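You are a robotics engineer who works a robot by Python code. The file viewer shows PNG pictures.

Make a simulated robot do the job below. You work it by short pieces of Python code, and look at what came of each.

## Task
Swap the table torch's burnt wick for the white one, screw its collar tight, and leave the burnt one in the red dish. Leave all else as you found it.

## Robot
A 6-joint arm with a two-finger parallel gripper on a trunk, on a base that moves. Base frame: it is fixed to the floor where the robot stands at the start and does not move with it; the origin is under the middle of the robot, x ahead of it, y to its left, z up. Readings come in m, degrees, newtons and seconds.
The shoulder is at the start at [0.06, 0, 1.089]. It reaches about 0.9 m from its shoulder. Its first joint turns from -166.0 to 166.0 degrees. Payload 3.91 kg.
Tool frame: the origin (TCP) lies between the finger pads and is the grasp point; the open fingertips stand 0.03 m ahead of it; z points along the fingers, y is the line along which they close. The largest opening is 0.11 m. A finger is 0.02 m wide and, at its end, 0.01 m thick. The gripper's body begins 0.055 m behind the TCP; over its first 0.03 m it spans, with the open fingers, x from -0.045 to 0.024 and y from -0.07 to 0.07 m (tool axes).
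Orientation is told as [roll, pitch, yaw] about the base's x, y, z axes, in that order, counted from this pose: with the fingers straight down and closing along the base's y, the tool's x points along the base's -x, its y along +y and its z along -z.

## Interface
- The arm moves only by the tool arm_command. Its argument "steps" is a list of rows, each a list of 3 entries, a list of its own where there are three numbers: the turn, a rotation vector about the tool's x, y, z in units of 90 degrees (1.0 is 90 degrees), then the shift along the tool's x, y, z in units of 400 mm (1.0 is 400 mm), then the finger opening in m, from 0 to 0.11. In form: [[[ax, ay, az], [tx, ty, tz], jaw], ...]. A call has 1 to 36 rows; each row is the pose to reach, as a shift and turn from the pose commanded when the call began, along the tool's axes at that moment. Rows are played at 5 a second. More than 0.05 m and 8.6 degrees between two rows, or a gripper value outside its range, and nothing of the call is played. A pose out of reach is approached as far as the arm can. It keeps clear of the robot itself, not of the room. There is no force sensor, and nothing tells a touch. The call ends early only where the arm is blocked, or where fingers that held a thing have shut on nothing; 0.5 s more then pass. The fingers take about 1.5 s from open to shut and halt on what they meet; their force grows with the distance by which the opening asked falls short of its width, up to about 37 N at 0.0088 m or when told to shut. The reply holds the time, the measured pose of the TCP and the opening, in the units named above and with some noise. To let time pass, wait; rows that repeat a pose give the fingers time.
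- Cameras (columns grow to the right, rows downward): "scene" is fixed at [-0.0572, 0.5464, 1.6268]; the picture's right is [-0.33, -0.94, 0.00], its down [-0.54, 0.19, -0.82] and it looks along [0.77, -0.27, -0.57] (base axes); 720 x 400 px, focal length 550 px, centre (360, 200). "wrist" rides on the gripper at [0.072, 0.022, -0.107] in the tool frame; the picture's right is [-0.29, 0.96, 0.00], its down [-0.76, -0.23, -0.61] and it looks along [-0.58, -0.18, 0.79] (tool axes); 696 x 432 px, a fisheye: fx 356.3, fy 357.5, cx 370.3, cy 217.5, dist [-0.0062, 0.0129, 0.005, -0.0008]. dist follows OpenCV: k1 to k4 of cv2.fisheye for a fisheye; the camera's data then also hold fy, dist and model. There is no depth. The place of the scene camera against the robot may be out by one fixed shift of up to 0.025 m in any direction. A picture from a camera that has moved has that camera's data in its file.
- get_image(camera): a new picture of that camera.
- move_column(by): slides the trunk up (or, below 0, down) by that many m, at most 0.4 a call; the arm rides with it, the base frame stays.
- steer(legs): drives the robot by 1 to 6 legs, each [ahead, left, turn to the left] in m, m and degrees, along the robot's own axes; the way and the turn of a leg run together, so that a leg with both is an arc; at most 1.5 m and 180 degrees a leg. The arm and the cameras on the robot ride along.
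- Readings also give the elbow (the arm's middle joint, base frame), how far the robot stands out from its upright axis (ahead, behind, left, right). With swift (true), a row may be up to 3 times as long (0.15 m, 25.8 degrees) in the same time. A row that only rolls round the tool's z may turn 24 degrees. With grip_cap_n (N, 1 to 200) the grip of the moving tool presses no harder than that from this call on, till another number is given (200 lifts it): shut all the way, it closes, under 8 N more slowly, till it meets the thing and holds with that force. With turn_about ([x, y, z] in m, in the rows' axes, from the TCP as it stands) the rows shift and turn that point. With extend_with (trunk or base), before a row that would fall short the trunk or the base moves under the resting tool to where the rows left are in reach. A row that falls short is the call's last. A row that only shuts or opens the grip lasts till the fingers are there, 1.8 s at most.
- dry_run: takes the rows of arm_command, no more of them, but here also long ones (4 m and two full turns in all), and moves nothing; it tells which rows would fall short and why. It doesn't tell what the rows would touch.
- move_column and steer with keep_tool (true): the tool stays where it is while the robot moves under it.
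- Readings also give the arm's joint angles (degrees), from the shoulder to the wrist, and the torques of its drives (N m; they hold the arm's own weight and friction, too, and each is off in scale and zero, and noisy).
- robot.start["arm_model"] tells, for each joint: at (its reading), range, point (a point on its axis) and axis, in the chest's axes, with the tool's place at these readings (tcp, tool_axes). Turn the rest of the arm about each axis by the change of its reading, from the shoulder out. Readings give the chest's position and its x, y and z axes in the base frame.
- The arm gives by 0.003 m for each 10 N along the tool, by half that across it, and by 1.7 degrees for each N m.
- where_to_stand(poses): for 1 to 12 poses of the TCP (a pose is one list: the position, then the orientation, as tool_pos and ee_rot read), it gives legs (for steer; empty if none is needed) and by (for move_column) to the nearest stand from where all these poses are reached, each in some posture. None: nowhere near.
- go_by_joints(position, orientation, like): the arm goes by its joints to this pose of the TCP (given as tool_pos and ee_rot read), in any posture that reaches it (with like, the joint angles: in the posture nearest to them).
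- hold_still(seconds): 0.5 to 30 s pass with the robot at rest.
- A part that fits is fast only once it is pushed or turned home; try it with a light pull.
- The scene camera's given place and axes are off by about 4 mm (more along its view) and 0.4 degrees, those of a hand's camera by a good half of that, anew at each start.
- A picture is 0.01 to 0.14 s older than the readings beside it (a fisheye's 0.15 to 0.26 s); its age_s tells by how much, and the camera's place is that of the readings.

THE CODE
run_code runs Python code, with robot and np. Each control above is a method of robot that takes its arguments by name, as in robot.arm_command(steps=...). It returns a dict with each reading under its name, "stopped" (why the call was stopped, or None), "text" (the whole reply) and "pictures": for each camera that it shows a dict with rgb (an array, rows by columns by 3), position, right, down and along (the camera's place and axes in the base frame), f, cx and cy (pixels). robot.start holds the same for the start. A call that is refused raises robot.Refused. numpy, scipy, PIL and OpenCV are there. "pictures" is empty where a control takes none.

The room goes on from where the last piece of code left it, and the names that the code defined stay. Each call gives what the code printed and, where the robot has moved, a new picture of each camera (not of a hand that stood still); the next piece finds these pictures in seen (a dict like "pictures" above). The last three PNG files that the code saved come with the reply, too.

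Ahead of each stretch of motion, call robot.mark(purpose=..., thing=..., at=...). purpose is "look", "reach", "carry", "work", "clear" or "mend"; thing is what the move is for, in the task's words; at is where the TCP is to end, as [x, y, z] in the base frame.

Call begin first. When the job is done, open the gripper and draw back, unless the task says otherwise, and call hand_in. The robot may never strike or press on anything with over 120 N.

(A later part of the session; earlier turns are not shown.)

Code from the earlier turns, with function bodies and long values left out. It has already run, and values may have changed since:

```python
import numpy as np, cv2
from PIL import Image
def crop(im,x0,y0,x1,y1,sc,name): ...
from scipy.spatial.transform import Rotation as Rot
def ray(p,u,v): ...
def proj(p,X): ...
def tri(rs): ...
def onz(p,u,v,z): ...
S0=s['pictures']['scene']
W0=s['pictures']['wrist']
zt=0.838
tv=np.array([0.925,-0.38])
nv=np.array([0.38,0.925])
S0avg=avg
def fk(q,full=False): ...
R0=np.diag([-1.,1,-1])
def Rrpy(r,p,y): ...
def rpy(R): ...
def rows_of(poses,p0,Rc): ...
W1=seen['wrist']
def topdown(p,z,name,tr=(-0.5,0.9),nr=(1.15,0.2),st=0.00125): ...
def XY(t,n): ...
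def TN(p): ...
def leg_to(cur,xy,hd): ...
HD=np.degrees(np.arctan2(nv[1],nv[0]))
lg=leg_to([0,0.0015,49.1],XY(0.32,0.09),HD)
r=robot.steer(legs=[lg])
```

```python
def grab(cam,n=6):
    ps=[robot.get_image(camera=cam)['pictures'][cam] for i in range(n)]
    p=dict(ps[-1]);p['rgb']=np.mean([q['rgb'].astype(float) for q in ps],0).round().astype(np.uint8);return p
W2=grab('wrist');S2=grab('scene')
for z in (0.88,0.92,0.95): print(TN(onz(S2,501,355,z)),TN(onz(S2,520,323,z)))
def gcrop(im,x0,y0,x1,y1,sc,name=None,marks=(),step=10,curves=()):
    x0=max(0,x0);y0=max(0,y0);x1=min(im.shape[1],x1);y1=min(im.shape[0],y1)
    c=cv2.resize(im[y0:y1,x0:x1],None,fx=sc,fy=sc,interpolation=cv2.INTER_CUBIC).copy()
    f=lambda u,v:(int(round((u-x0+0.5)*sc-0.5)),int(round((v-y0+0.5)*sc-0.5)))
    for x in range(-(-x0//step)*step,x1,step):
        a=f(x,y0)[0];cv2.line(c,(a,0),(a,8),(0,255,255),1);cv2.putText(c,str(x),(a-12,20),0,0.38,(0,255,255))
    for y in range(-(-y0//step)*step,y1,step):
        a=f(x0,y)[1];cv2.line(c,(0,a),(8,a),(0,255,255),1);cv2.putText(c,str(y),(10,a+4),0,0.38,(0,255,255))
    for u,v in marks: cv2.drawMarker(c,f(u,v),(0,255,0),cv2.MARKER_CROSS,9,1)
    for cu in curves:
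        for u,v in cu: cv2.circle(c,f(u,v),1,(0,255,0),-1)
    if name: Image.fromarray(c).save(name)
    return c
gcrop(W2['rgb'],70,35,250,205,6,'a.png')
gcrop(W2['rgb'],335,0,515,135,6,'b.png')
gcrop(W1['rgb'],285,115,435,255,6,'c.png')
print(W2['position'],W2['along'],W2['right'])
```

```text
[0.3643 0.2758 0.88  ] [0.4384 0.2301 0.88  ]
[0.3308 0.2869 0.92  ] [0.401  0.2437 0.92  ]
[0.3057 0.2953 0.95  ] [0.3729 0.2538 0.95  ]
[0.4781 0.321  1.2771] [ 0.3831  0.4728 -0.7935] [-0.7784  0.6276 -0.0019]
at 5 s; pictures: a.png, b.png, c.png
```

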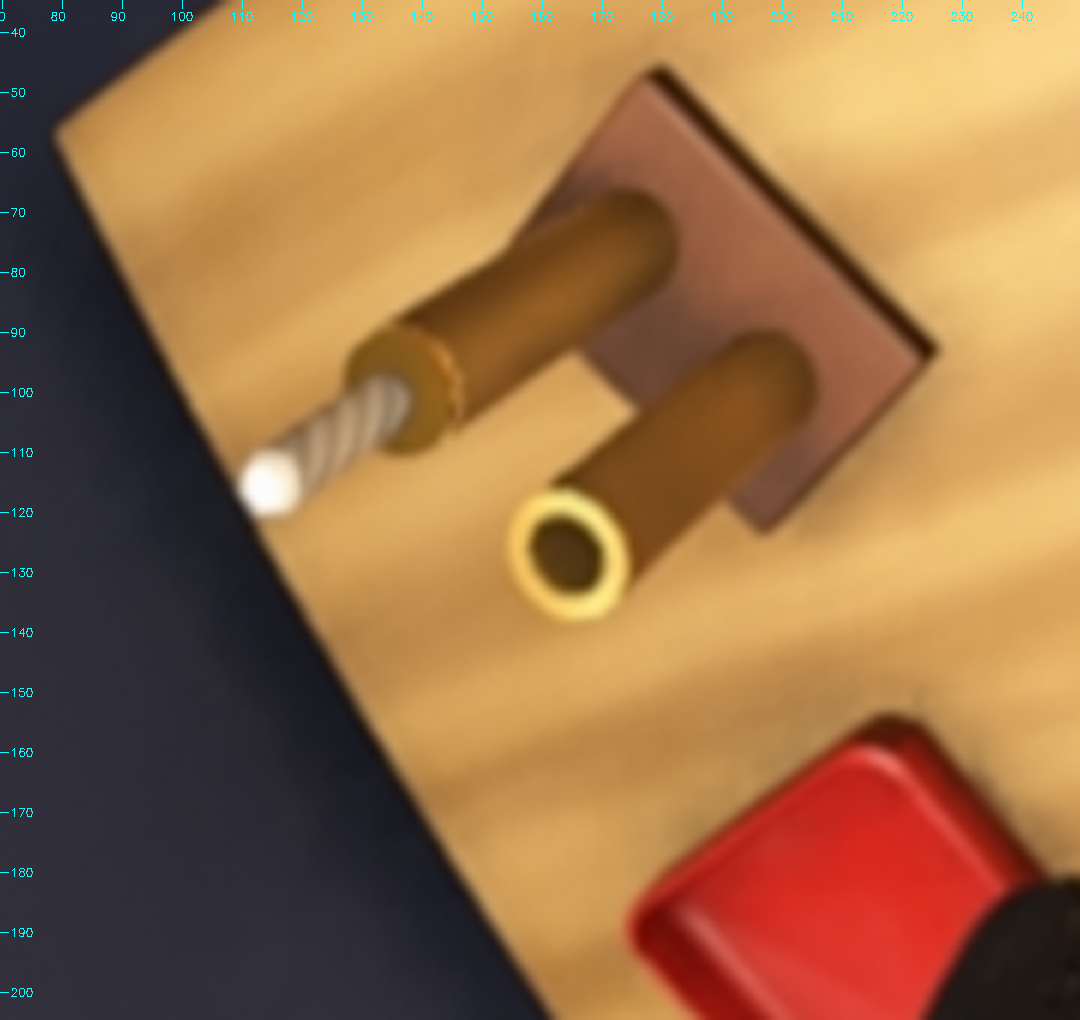

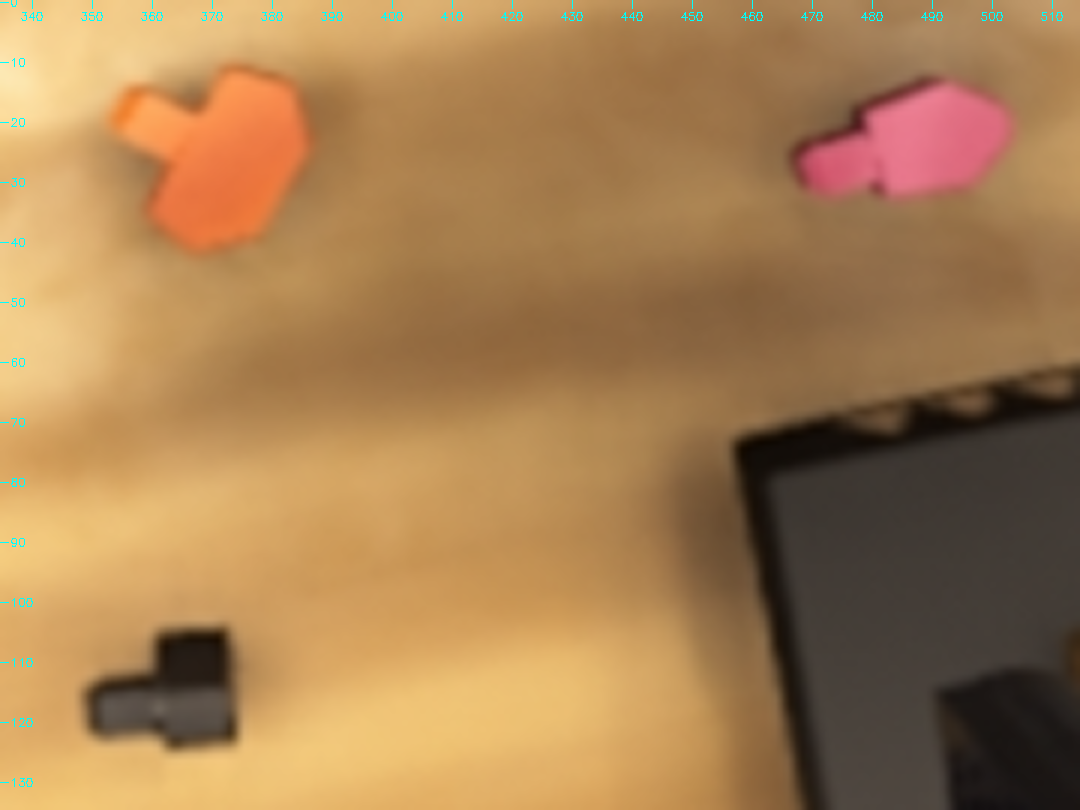

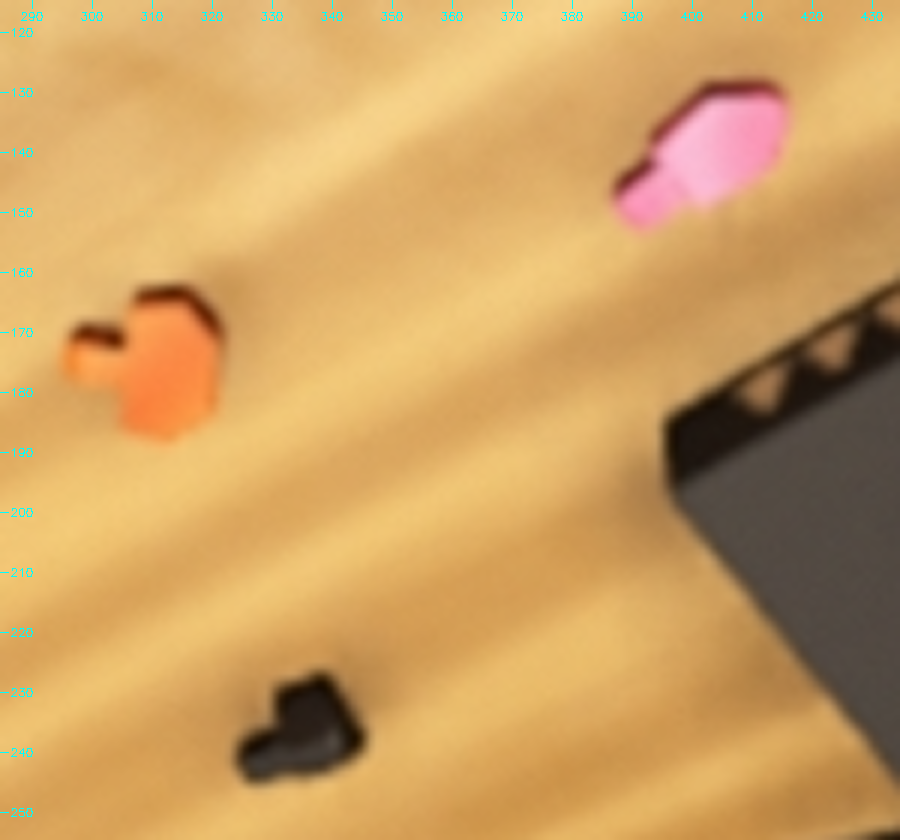

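```python
S0a=dict(S0);S0a['rgb']=S0avg
gcrop(S0avg,265,205,425,395,6,'a.png')
gcrop(W0['rgb'],566,10,696,240,5,'b.png')
gcrop(W1['rgb'],105,205,225,315,6,'c.png')
```

```text
at 5 s; pictures: a.png, b.png, c.png
```

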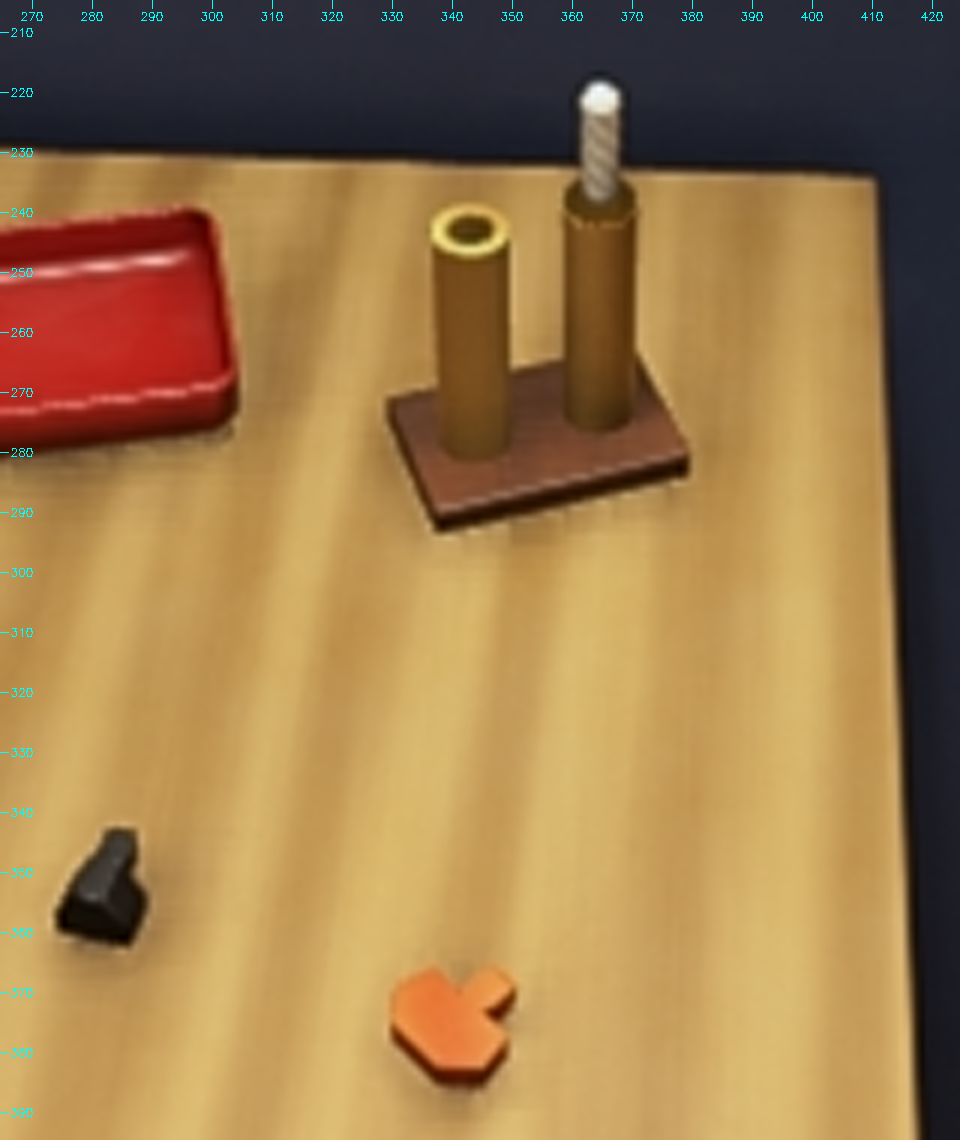

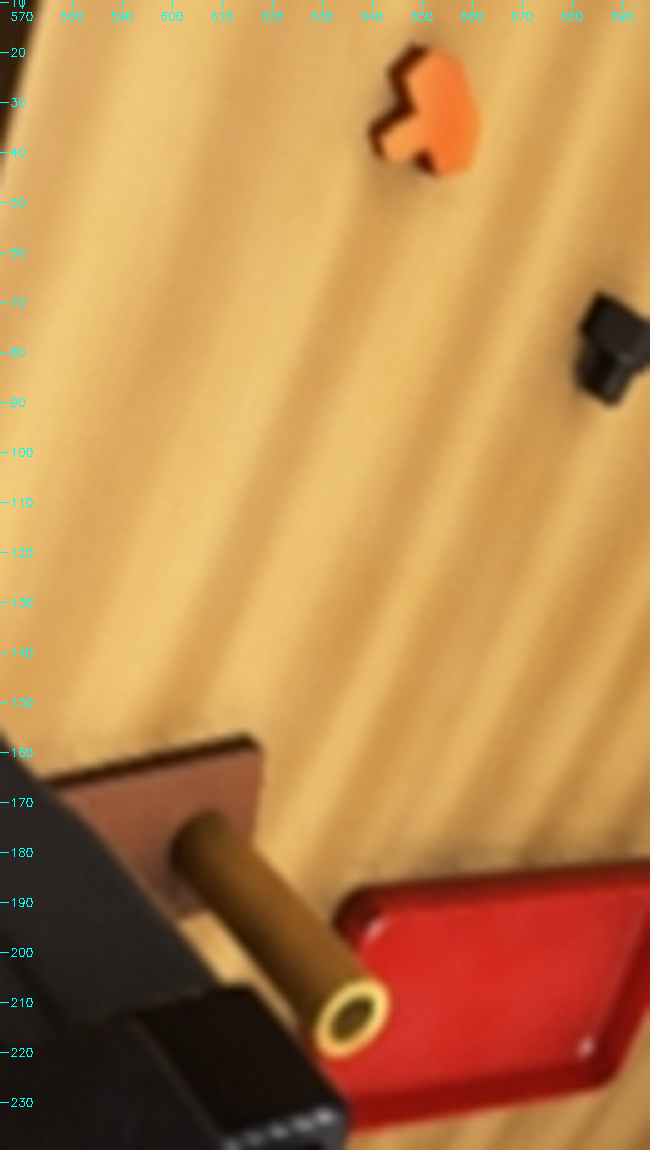

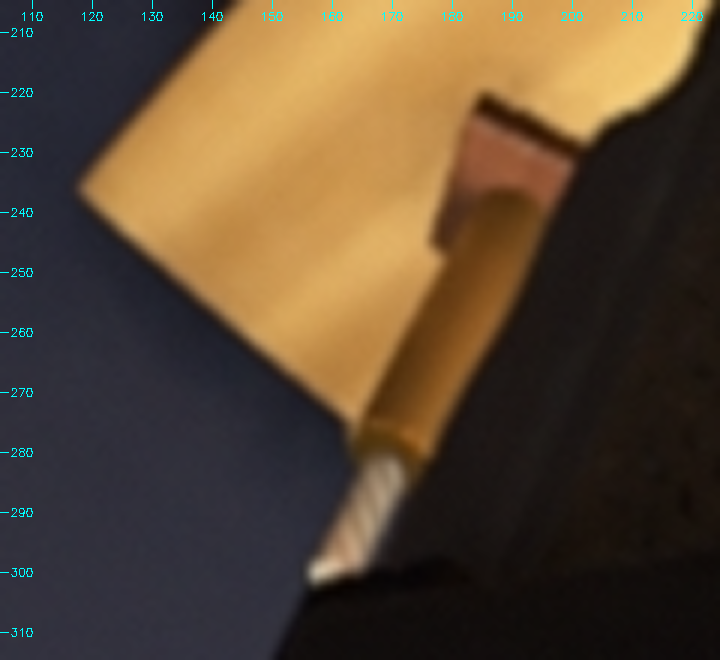

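```python
from scipy.optimize import least_squares
def camR(p):
    M=np.c_[p['right'],p['down'],p['along']];u,_,vt=np.linalg.svd(M);return u@vt
def corr(p,x):
    q=dict(p);R=camR(p)
    q['position']=np.array(p['position'])+R@x[:3];R=R@Rot.from_rotvec(x[3:6]).as_matrix()
    q['right'],q['down'],q['along']=R.T;return q
views=dict(S=S0a,W0=W0,W1=W1,W2=W2)
obs={
'tube':dict(S=(342.9,242.8),W0=(635.8,213.0),W2=(164.3,126.9)),
'corner':dict(S=(410.8,234.2),W1=(117.2,235.8),W2=(78.2,56.6)),
'flower':dict(S=(339.0,375.3),W0=(654.5,32.0),W1=(312.8,176.4),W2=(373.0,26.6)),
'sA':dict(S=(337.9,293.2),W0=(615.5,156.3),W2=(226.2,92.8)),
'sB':dict(S=(379.5,283.3),W1=(185,219.8),W2=(180,45.0)),
'sC':dict(S=(329.0,271.0),W2=(197,124.0)),
'wtop':dict(S=(364.7,220.9),W2=(114.5,115.1)),
'washer':dict(S=(364.5,237.0),W2=(136.2,99.8)),
'pink':dict(W1=(404.8,139),W2=(490.5,23)),
'box':dict(W1=(395.2,184.3),W2=(456.8,73.0)),
'boxt':dict(W1=(396.5,197.3),W2=(462.3,79.3)),
}
ontable=['corner','sA','sB','box']
def bundle(extra=None,verbose=True):
    global xs_,xw_,PT,ZT
    names=list(obs)
    x0=np.r_[np.zeros(12),0.85,np.concatenate([tri([ray(views[k],*uv) for k,uv in obs[n].items()])[0] for n in names])]
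    def res(x):
        cv={k:corr(v,x[:6] if k[0]=='S' else x[6:12]) for k,v in views.items()}
        o=[x[:3]/0.015,x[3:6]/np.radians(0.4),x[6:9]/0.0025,x[9:12]/np.radians(0.25)]
        for i,n in enumerate(names):
            X=x[13+3*i:16+3*i]
            for k,uv in obs[n].items(): o.append((proj(cv[k],X)[0]-uv)/0.4)
            if n in ontable: o.append([(X[2]-x[12])/0.0005])
        if extra: o.append(extra(x,cv,{n:x[13+3*i:16+3*i] for i,n in enumerate(names)}))
        return np.concatenate(o)
    r=least_squares(res,x0,loss='soft_l1',f_scale=2,x_scale=0.01);x=r.x
    sd=np.sqrt(np.diag(np.linalg.inv(r.jac.T@r.jac)))
    xs_,xw_,ZT=x[:6],x[6:12],x[12];PT={n:x[13+3*i:16+3*i] for i,n in enumerate(names)}
    if verbose:
        print('scene',xs_[:3],np.degrees(xs_[3:]),sd[:3]);print('wrist',xw_[:3],np.degrees(xw_[3:]),sd[6:9],np.degrees(sd[9:12]));print('zt',ZT,sd[12],'rms',np.sqrt(np.mean(r.fun**2)))
        for i,n in enumerate(names):
            print(n,PT[n],TN(PT[n])[:2],sd[13+3*i:16+3*i],{k:(proj(C(views[k]),PT[n])[0]-uv).round(1).tolist() for k,uv in obs[n].items()})
def C(p): return corr(p,xw_ if p.get('model')=='fisheye' else xs_)
bundle()
Sc=C(S0a)
for z in (1.03,1.04,1.05,1.06): print(z,TN(onz(Sc,139.2,261.0,z)))
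print(TN(onz(Sc,160.5,334,ZT+0.02)))
for z in (0.88,0.92,0.95): print(TN(onz(Sc,501,355,z)))
print(TN(onz(Sc,418,394,ZT)))
```

```text
scene [ 0.0175 -0.0054  0.0087] [0.0843 0.3829 0.2298] [0.0045 0.006  0.0045]
wrist [ 0.     -0.0003 -0.0003] [0.0548 0.078  0.0119] [0.0012 0.0019 0.0021] [0.1341 0.1242 0.0718]
zt 0.8617278924329183 0.0027606276218050817 rms 0.45002882604147576
tube [0.7242 0.2788 0.9608] [0.5639 0.5331] [0.0016 0.001  0.0028] {'S': [0.0, 0.1], 'W0': [0.0, 0.0], 'W2': [-0.0, 0.0]}
corner [0.8189 0.0888 0.8615] [0.7237 0.3933] [0.0017 0.0015 0.0028] {'S': [-0.1, -0.4], 'W1': [0.0, 0.5], 'W2': [0.1, -0.5]}
flower [0.5063 0.3605 0.8689] [0.3314 0.5258] [0.0009 0.0008 0.0027] {'S': [-0.2, -0.3], 'W0': [-0.0, -0.1], 'W1': [-0.0, -0.3], 'W2': [0.0, 0.1]}
sA [0.6951 0.3013 0.8618] [0.5285 0.5429] [0.0012 0.001  0.0028] {'S': [-0.3, 0.3], 'W0': [0.1, 0.1], 'W2': [-0.2, -0.2]}
sB [0.6931 0.2133 0.8618] [0.5601 0.4607] [0.0013 0.0011 0.0028] {'S': [0.3, 0.2], 'W1': [0.1, -0.1], 'W2': [-0.1, 0.2]}
sC [0.7537 0.3005 0.8707] [0.583  0.5644] [0.0027 0.0012 0.0042] {'S': [-0.0, -0.0], 'W2': [-0.0, -0.0]}
wtop [0.7233 0.2349 1.0027] [0.5798 0.4922] [0.0049 0.0019 0.0056] {'S': [0.1, 0.0], 'W2': [0.0, 0.0]}
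washer [0.7183 0.2367 0.9681] [0.5745 0.4919] [0.0036 0.0015 0.0048] {'S': [0.2, 0.0], 'W2': [0.1, 0.1]}
pink [0.3955 0.4332 0.8712] [0.2012 0.551 ] [0.0008 0.0008 0.0029] {'W1': [0.2, 0.1], 'W2': [-0.1, -0.1]}
box [0.4619 0.4644 0.8617] [0.2507 0.6051] [0.0009 0.0009 0.0028] {'W1': [0.1, 0.0], 'W2': [-0.1, -0.0]}
boxt [0.4619 0.4636 0.8937] [0.2511 0.6044] [0.0009 0.0009 0.0029] {'W1': [-0.4, -0.2], 'W2': [0.2, 0.3]}
1.03 [0.4184 0.857  1.03  ]
1.04 [0.4072 0.8504 1.04  ]
1.05 [0.396  0.8439 1.05  ]
1.06 [0.3848 0.8373 1.06  ]
[0.3949 0.8445 0.8817]
[0.3752 0.2535 0.88  ]
[0.3417 0.2649 0.92  ]
[0.3166 0.2735 0.95  ]
[0.3055 0.3957 0.8617]
at 5 s; pictures: none, as the robot has not moved
```

```python
Rct=R0.T@camR(W0); pct=np.array([0.072,0.022,-0.107])
def tcp_of(p):
    R=camR(p)@Rct.T; return np.array(p['position'])-R@pct,R
for w in (W0,W1,W2): a,b=tcp_of(w);print(a,rpy(b))
robot.mark(purpose="reach",thing="table torch",at=[*XY(0.342,0.646).tolist(),1.22])
r=robot.move_column(by=0.05);print(r['stopped'])
r=robot.steer(legs=[[0.095,0,0]]);print(r['text'])
W3=grab('wrist');a,b=tcp_of(W3);print(a,TN(a),rpy(b))
```

```text
[ 0.4667 -0.0237  1.171 ] [0. 0. 0.]
[0.3243 0.337  1.1708] [-0.0663  0.0609 49.0242]
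[0.5257 0.3795 1.1702] [-0.1018 -0.0421 67.9768]
None
t: 7.6
tool_pos: [0.5624, 0.4699, 1.2199]
ee_rot: [-0.1, 0.1, 67.9]
gripper_width: 0.11
joint angles: [3.3, 16.8, 0.0, 80.1, 0.0, 83.0, -3.3]
joint torques: [-0.15, -10.31, -0.11, -6.82, 0.01, -0.01, 0.14]
elbow: [0.4235, 0.1691, 1.4946]
trunk travel left (down, up): [-0.579, 0.011]
robot x, y, heading: [0.3672, 0.0465, 67.9]
stands out: [0.512, 0.296, 0.296, 0.296]
chest position: [0.3652, 0.0461, 1.1387]
chest axes: [[0.376, 0.9266, -0.0007], [-0.9266, 0.376, -0.0004], [-0.0001, 0.0008, 1.0]]
[0.5636 0.4679 1.2205] [0.3435 0.647  1.2205] [-0.0083  0.0398 67.8596]
at 8 s; pictures: scene, wrist
```

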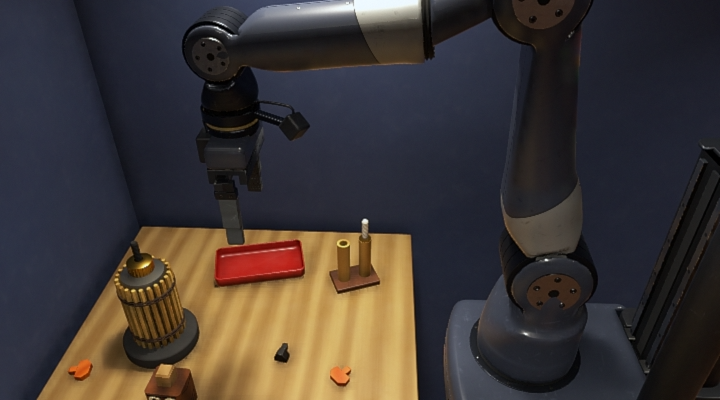

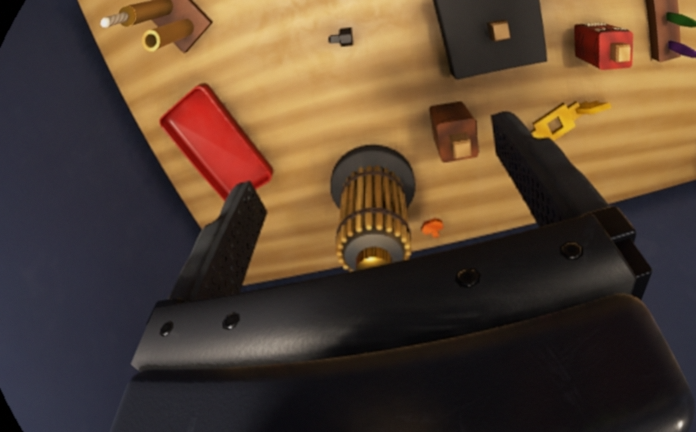

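```python
from scipy.interpolate import PchipInterpolator
CMD=[a.copy(),b.copy(),0.11]; YAW=67.86
LOG=[]
def play(poses,cap=None,quiet=False,**kw):
    global CMD,last
    assert len(poses)<=36,len(poses)
    rows=rows_of(poses,CMD[0],CMD[1])
    if cap: kw['grip_cap_n']=cap
    r=robot.arm_command(steps=rows,**kw);last=r
    CMD=[np.array(poses[-1][0],float),poses[-1][1],poses[-1][2]]
    w=robot.get_image(camera='wrist')['pictures']['wrist'];p,R=tcp_of(w)
    LOG.append((CMD[0].copy(),CMD[1].copy(),p,R,{k:v for k,v in r.items() if k!='pictures'}))
    if r['stopped'] or 'short' in r['text']: print(r['text'])
    if not quiet:
        print('t',r['t'],'stopped',r['stopped'],'tcp',p,'err mm',((p-CMD[0])*1000).round(1),'rpy',rpy(R).round(2),'roterr',np.degrees(Rot.from_matrix(R@CMD[1].T).as_rotvec()).round(2),'jaw',r['gripper_width'])
        print('  read',r['tool_pos'],'q',r['joint angles'],'tau',r['joint torques'],'trunk',r['trunk travel left (down, up)'])
    return r
def dry(poses): 
    return robot.dry_run(steps=rows_of(poses,CMD[0],CMD[1]))['text']
def ease(n,k=2):
    v=np.array([min(1,(i+1)/(k+1),(n-i)/(k+1)) for i in range(n)],float);return np.cumsum(v)/v.sum()
def line(p1,yaw1,jaw1,p0=None,yaw0=None,jaw0=None,dp=0.04,da=8.3,k=1,nmin=1):
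    p0=CMD[0] if p0 is None else np.array(p0);yaw0=YAW if yaw0 is None else yaw0;jaw0=CMD[2] if jaw0 is None else jaw0
    p1=np.array(p1,float);n=nmin
    while True:
        e=ease(n,k);m=np.max(np.diff(np.r_[0,e]))
        if m*np.linalg.norm(p1-p0)<=dp and m*abs(yaw1-yaw0)<=da: break
        n+=1
    return [(p0+(p1-p0)*u,Rrpy(0,0,yaw0+(yaw1-yaw0)*u),jaw0+(jaw1-jaw0)*u) for u in e]
def P(t,n,z): return np.r_[np.linalg.solve(np.array([tv,nv]),[t,n]),z]
ps=line(P(0.382,0.80,1.18),15,0.095);print(len(ps),dry(ps))
robot.mark(purpose="reach",thing="collar",at=P(0.395,0.844,1.063).tolist())
play(ps);YAW=15
W4=grab('wrist');S4=grab('scene')
```

```text
8 every row is in reach
t 9.7 stopped None tcp [0.6569 0.5949 1.1783] err mm [-0.4  0.1 -1.7] rpy [ 0.13  0.11 15.35] roterr [0.09 0.13 0.35] jaw 0.0955
  read [0.6568, 0.5956, 1.1791] q [6.5, 43.1, 0.0, 48.8, 0.2, 88.1, 46.1] tau [-0.24, -17.9, 0.01, -6.64, -0.09, -0.07, 0.05] trunk [-0.579, 0.011]
at 10 s; pictures: scene, wrist
```

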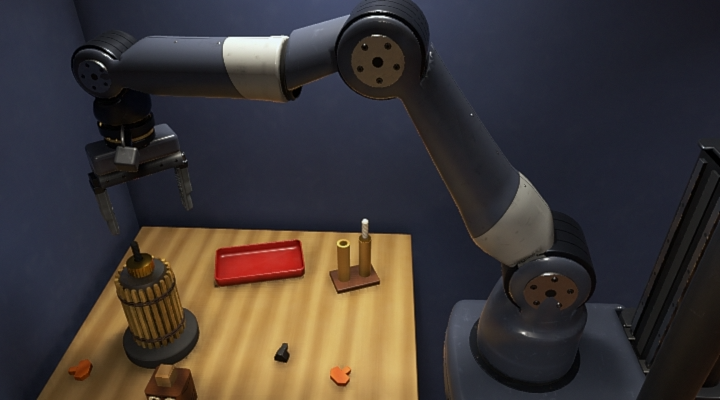

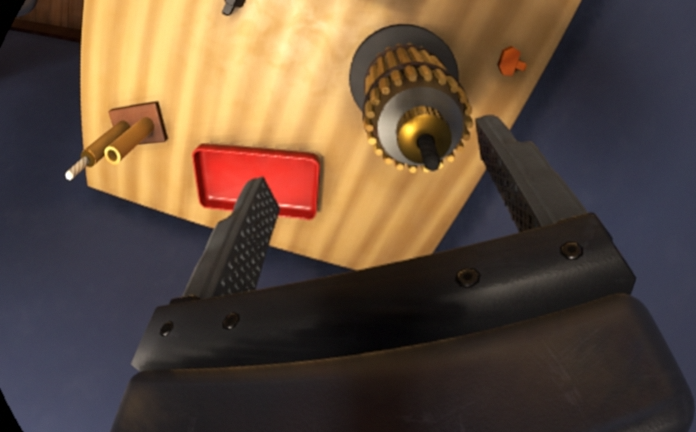

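```python
def circ(c,r,n=48): 
    a=np.linspace(0,2*np.pi,n,endpoint=False);return np.array(c)+np.c_[r*np.cos(a),r*np.sin(a),0*a]
def gam(im,g=0.6): return (255*(im/255.)**g).astype(np.uint8)
T0=P(0.395,0.844,1.05)
gcrop(gam(W4['rgb'],0.7),345,15,485,180,7,'a.png',curves=[proj(C(W4),circ(T0,0.022))])
gcrop(W4['rgb'],55,90,175,190,7,'b.png')
gcrop(gam(S4['rgb'],0.7),110,232,180,300,14,'c.png',curves=[proj(C(S4),circ(T0,0.022))])
```

```text
at 10 s; pictures: a.png, b.png, c.png
```

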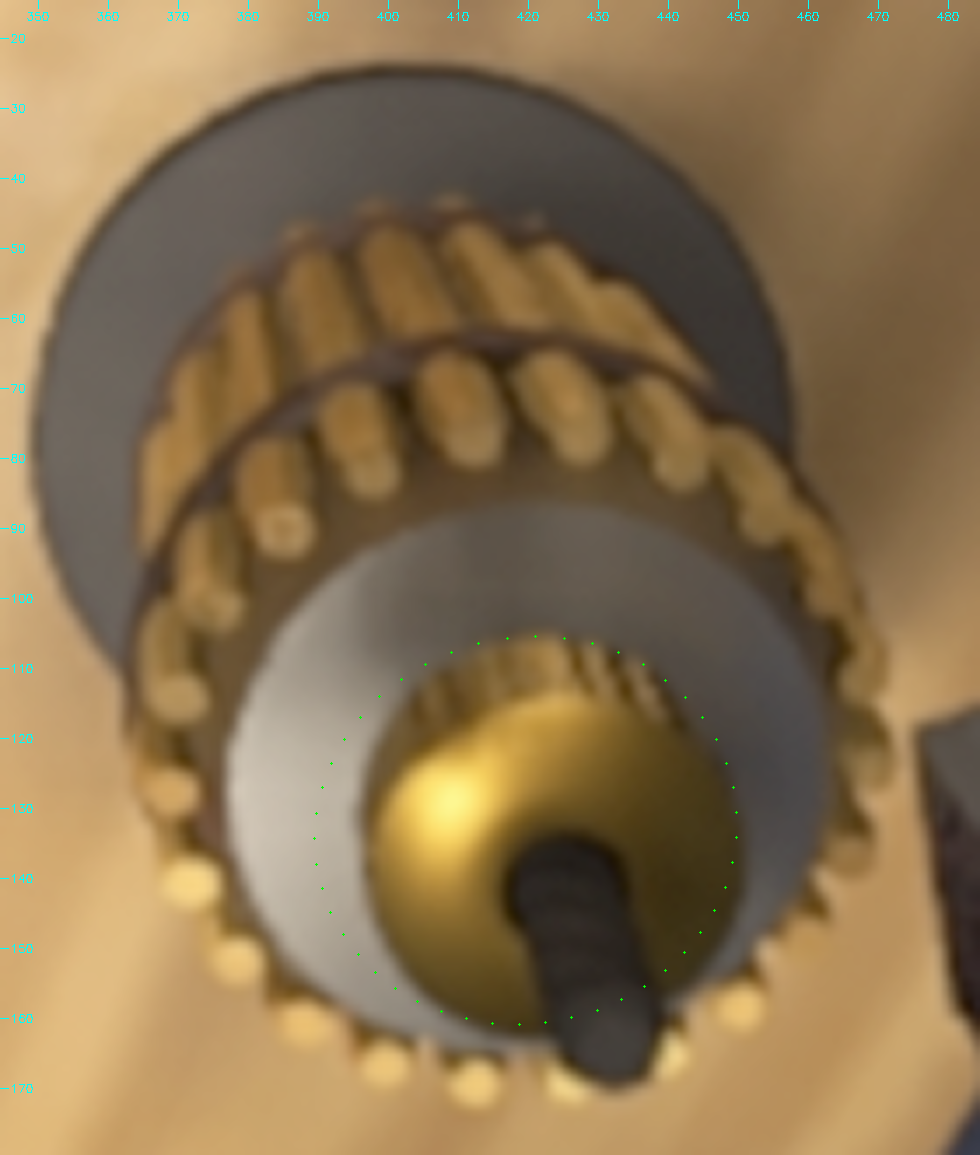

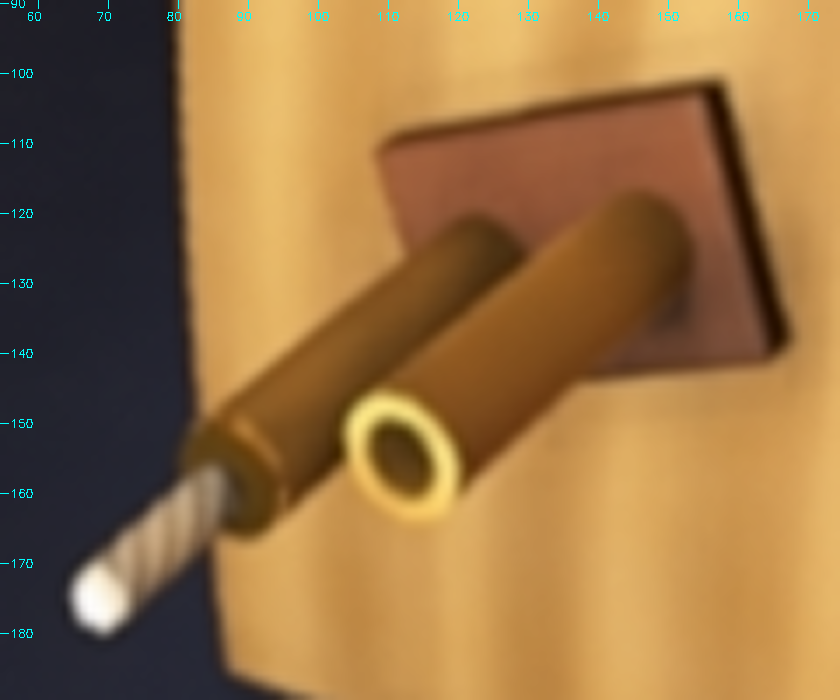

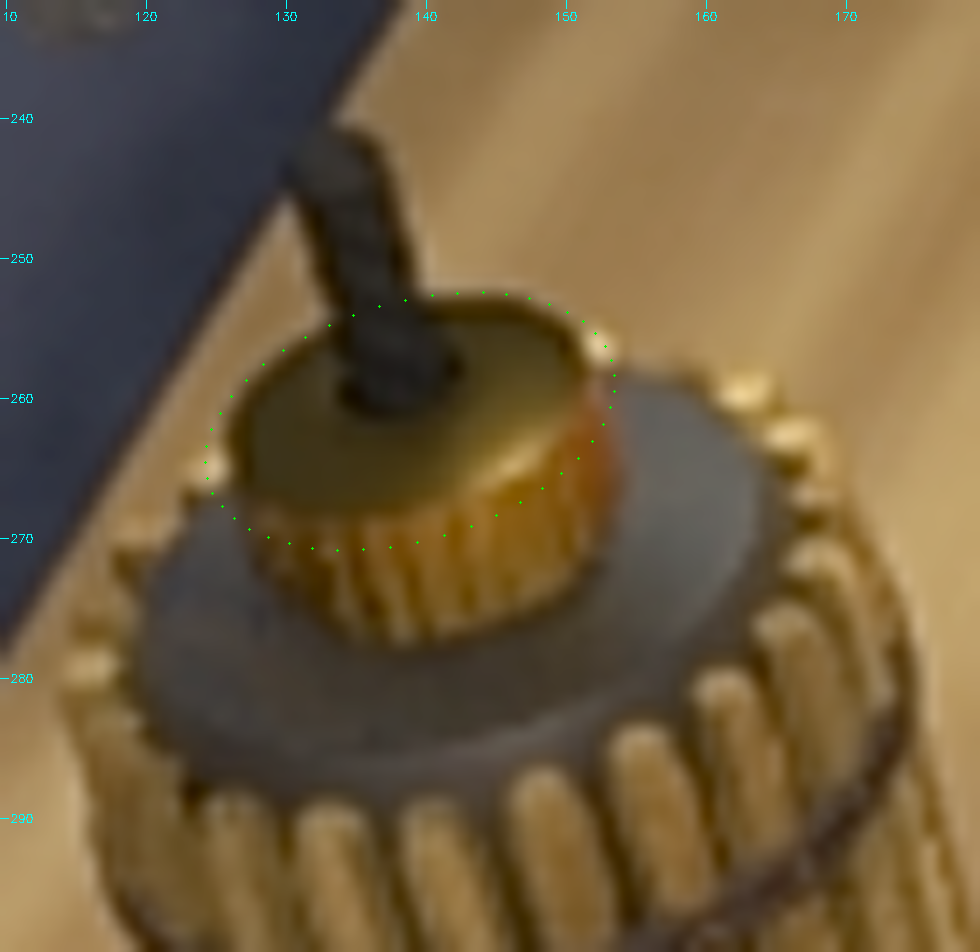

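```python
views['W4']=W4
obs['tube']['W4']=(112.0,154.9);obs['wtop']['W4']=(68.8,175.0);obs['washer']['W4']=(87.8,158.0);obs['sA']['W4']=(167.6,138.3);obs['sB']['W4']=(157.7,100.3)
obs['ctop']=dict(S=(138.8,260.4),W4=(424.0,138.0))
obs['btop']=dict(S=(133.4,242.9),W4=(431.8,163.3))
bundle()
T0=PT['ctop'].copy()
ps=line([T0[0],T0[1],1.135],-100,0.075,da=20);print(len(ps),dry(ps))
```

```text
scene [ 0.0179 -0.008   0.0083] [-0.054   0.2637  0.2516] [0.0043 0.0052 0.003 ]
wrist [-0.0015  0.0019  0.0015] [ 0.1916  0.1461 -0.0054] [0.0011 0.0018 0.0022] [0.1314 0.1148 0.0468]
zt 0.8564825966905555 0.0029486038561387746 rms 15.507124800508288
tube [0.7274 0.2794 0.959 ] [0.5667 0.5348] [0.0008 0.0006 0.0028] {'S': [0.2, -0.1], 'W0': [0.4, 0.1], 'W2': [-0.2, -0.3], 'W4': [0.5, -0.0]}
corner [0.8254 0.0876 0.8564] [0.7302 0.3946] [0.0015 0.0013 0.003 ] {'S': [0.1, -0.5], 'W1': [0.1, 0.2], 'W2': [0.2, -0.2]}
flower [0.5086 0.3612 0.8668] [0.3332 0.5274] [0.0007 0.0005 0.0028] {'S': [-0.0, -0.4], 'W0': [0.1, 0.3], 'W1': [0.4, -0.6], 'W2': [-0.1, -0.0]}
sA [0.7011 0.3031 0.8562] [0.5334 0.5468] [0.0012 0.0008 0.0029] {'S': [-1.0, 0.5], 'W0': [-0.4, 0.7], 'W2': [-0.1, 1.0], 'W4': [-7.4, -36.4]}
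sB [0.6978 0.2136 0.8565] [0.5643 0.4628] [0.0011 0.0008 0.003 ] {'S': [0.2, 0.6], 'W1': [0.7, -0.8], 'W2': [0.3, 0.5], 'W4': [-44.7, 8.6]}
sC [0.7579 0.3014 0.8671] [0.5865 0.5668] [0.0025 0.0008 0.0043] {'S': [0.0, 0.0], 'W2': [0.0, 0.0]}
wtop [0.7259 0.236  1.0021] [0.5817 0.4941] [0.0008 0.0007 0.0028] {'S': [0.0, -0.3], 'W2': [0.0, -0.1], 'W4': [0.1, -0.1]}
washer [0.7258 0.236  0.9614] [0.5817 0.4941] [0.0008 0.0007 0.0029] {'S': [0.1, 0.4], 'W2': [-0.1, 0.2], 'W4': [-0.1, 0.0]}
pink [0.3975 0.4336 0.871 ] [0.2029 0.5522] [0.0007 0.0007 0.0031] {'W1': [0.4, 0.2], 'W2': [-0.3, -0.3]}
box [0.4646 0.4664 0.8569] [0.2526 0.608 ] [0.0009 0.0007 0.003 ] {'W1': [0.7, -0.6], 'W2': [-0.9, 0.2]}
boxt [0.464  0.4642 0.8932] [0.2528 0.6057] [0.0007 0.0007 0.003 ] {'W1': [-0.1, -0.1], 'W2': [0.1, 0.1]}
ctop [0.692  0.6326 1.0486] [0.3997 0.8482] [0.0017 0.0009 0.0041] {'S': [0.1, -0.0], 'W4': [0.1, 0.0]}
btop [0.6946 0.6333 1.0828] [0.4018 0.8497] [0.0021 0.001  0.0043] {'S': [-0.0, 0.0], 'W4': [-0.0, -0.0]}
7 every row is in reach
at 10 s; pictures: scene, wrist
```

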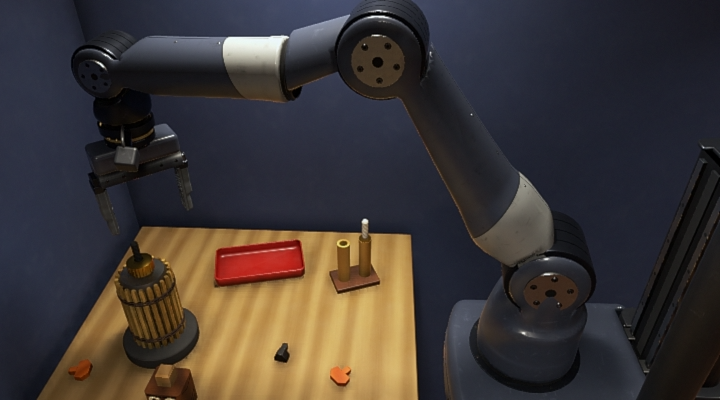

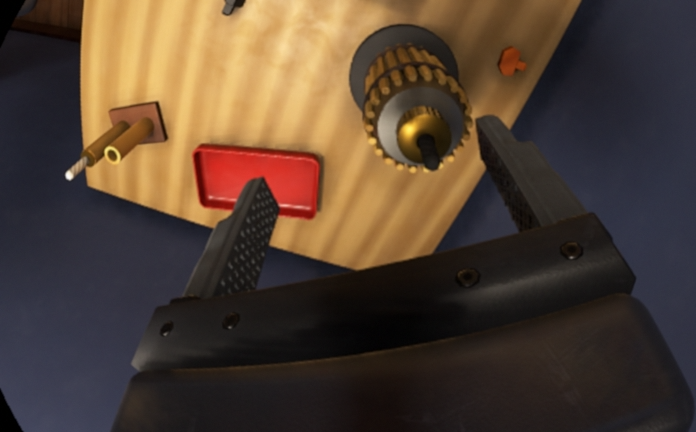

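```python
obs['sA']['W4']=(157.7,100.3);del obs['sB']['W4'];obs['sC']['W4']=(164.5,141.5)
bundle()
T0=PT['ctop'].copy()
ps=line([T0[0],T0[1],1.125],-100,0.075,da=18)
try:
    play(ps)
except robot.Refused as e:
    print('refused',e);ps=line([T0[0],T0[1],1.125],-100,0.075);play(ps)
YAW=-100
W5=grab('wrist');S5=grab('scene')
```

```text
scene [ 0.0164 -0.0063  0.0065] [0.0383 0.3503 0.1266] [0.0043 0.005  0.0029]
wrist [-0.001   0.001   0.0009] [ 0.1375  0.1747 -0.0198] [0.001  0.0017 0.0021] [0.1227 0.1042 0.0424]
zt 0.8601014819214382 0.0026780652606018945 rms 0.514613272617498
tube [0.7265 0.2796 0.9593] [0.5658 0.5347] [0.0007 0.0005 0.0026] {'S': [0.1, 0.0], 'W0': [0.0, 0.1], 'W2': [-0.1, 0.1], 'W4': [0.1, -0.1]}
corner [0.8213 0.0893 0.8599] [0.7257 0.3947] [0.0012 0.0011 0.0027] {'S': [-0.1, -0.3], 'W1': [-0.1, 0.5], 'W2': [0.2, -0.5]}
flower [0.5075 0.3612 0.8676] [0.3322 0.5269] [0.0006 0.0005 0.0027] {'S': [-0.1, -0.6], 'W0': [-0.0, 0.1], 'W1': [0.2, -0.6], 'W2': [0.1, 0.1]}
sA [0.6969 0.3023 0.86  ] [0.5297 0.5445] [0.0007 0.0005 0.0027] {'S': [-0.3, 0.3], 'W0': [0.1, 0.1], 'W2': [0.0, -0.1], 'W4': [-0.2, 0.2]}
sB [0.6951 0.2139 0.8602] [0.5617 0.462 ] [0.0009 0.0007 0.0027] {'S': [0.2, 0.1], 'W1': [0.1, -0.2], 'W2': [-0.1, 0.3]}
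sC [0.7558 0.3014 0.869 ] [0.5846 0.566 ] [0.0008 0.0007 0.0028] {'S': [0.1, -0.1], 'W2': [-0.1, 0.0], 'W4': [0.1, -0.1]}
wtop [0.7256 0.2357 1.0015] [0.5816 0.4937] [0.0008 0.0006 0.0027] {'S': [0.1, -0.0], 'W2': [0.0, 0.1], 'W4': [0.0, -0.0]}
washer [0.7256 0.2357 0.9607] [0.5816 0.4937] [0.0008 0.0007 0.0027] {'S': [0.2, 0.7], 'W2': [-0.1, 0.3], 'W4': [-0.2, 0.1]}
pink [0.3965 0.4336 0.8712] [0.202  0.5517] [0.0006 0.0006 0.0029] {'W1': [0.2, 0.1], 'W2': [-0.2, -0.2]}
box [0.4631 0.4654 0.8603] [0.2515 0.6064] [0.0007 0.0006 0.0027] {'W1': [0.3, -0.2], 'W2': [-0.3, 0.0]}
boxt [0.463  0.4641 0.8934] [0.2519 0.6053] [0.0007 0.0007 0.0029] {'W1': [-0.3, -0.2], 'W2': [0.2, 0.2]}
ctop [0.6916 0.6334 1.0476] [0.399  0.8487] [0.0016 0.0008 0.0039] {'S': [-0.0, 0.0], 'W4': [-0.0, -0.0]}
btop [0.6942 0.6341 1.0818] [0.4012 0.8503] [0.002  0.0009 0.0041] {'S': [-0.1, 0.0], 'W4': [-0.1, -0.0]}
refused row 2 steps farther than a row can; nothing moved
t 14.0 stopped None tcp [0.6902 0.6328 1.1256] err mm [-1.4 -0.6  0.6] rpy [  0.08  -0.27 -99.82] roterr [-0.28 -0.03  0.18] jaw 0.0739
  read [0.6903, 0.6346, 1.1245] q [7.5, 54.1, 0.0, 38.7, -0.1, 87.3, 160.3] tau [0.19, -19.76, -0.14, -6.33, 0.01, -0.08, 0.1] trunk [-0.579, 0.011]
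at 14 s; pictures: scene, wrist
```

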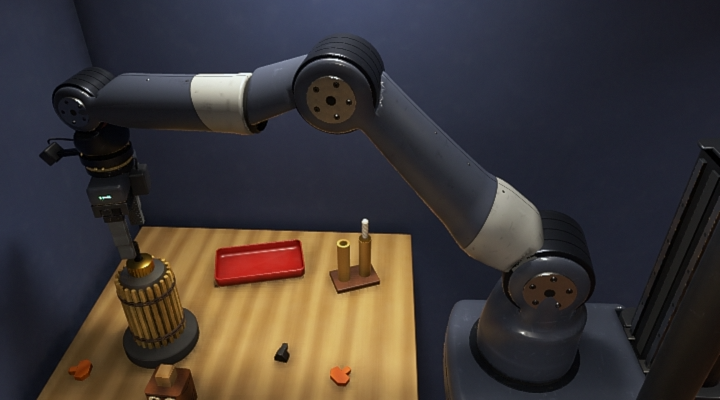

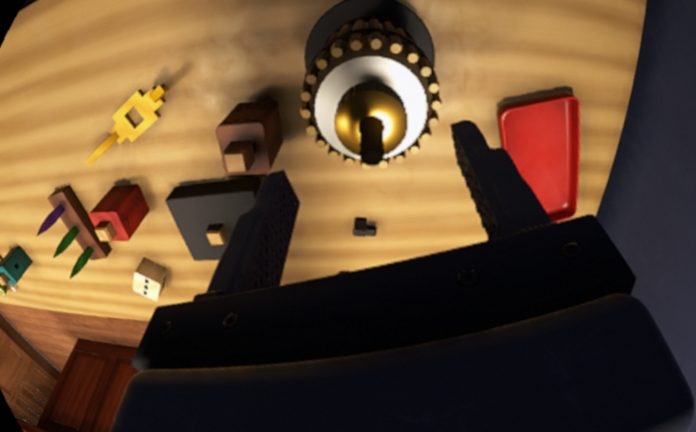

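```python
gcrop(gam(W5['rgb'],0.6),295,20,450,175,7,'a.png',curves=[proj(C(W5),circ(T0,0.0195))],marks=proj(C(W5),[PT['ctop'],PT['btop']]))
gcrop(gam(W3['rgb'],0.7),322,135,422,280,7,'b.png',curves=[proj(C(W3),circ(T0,0.0195))])
gcrop(gam(W5['rgb'],0.45),225,100,525,260,4,'c.png')
```

```text
at 14 s; pictures: a.png, b.png, c.png
```

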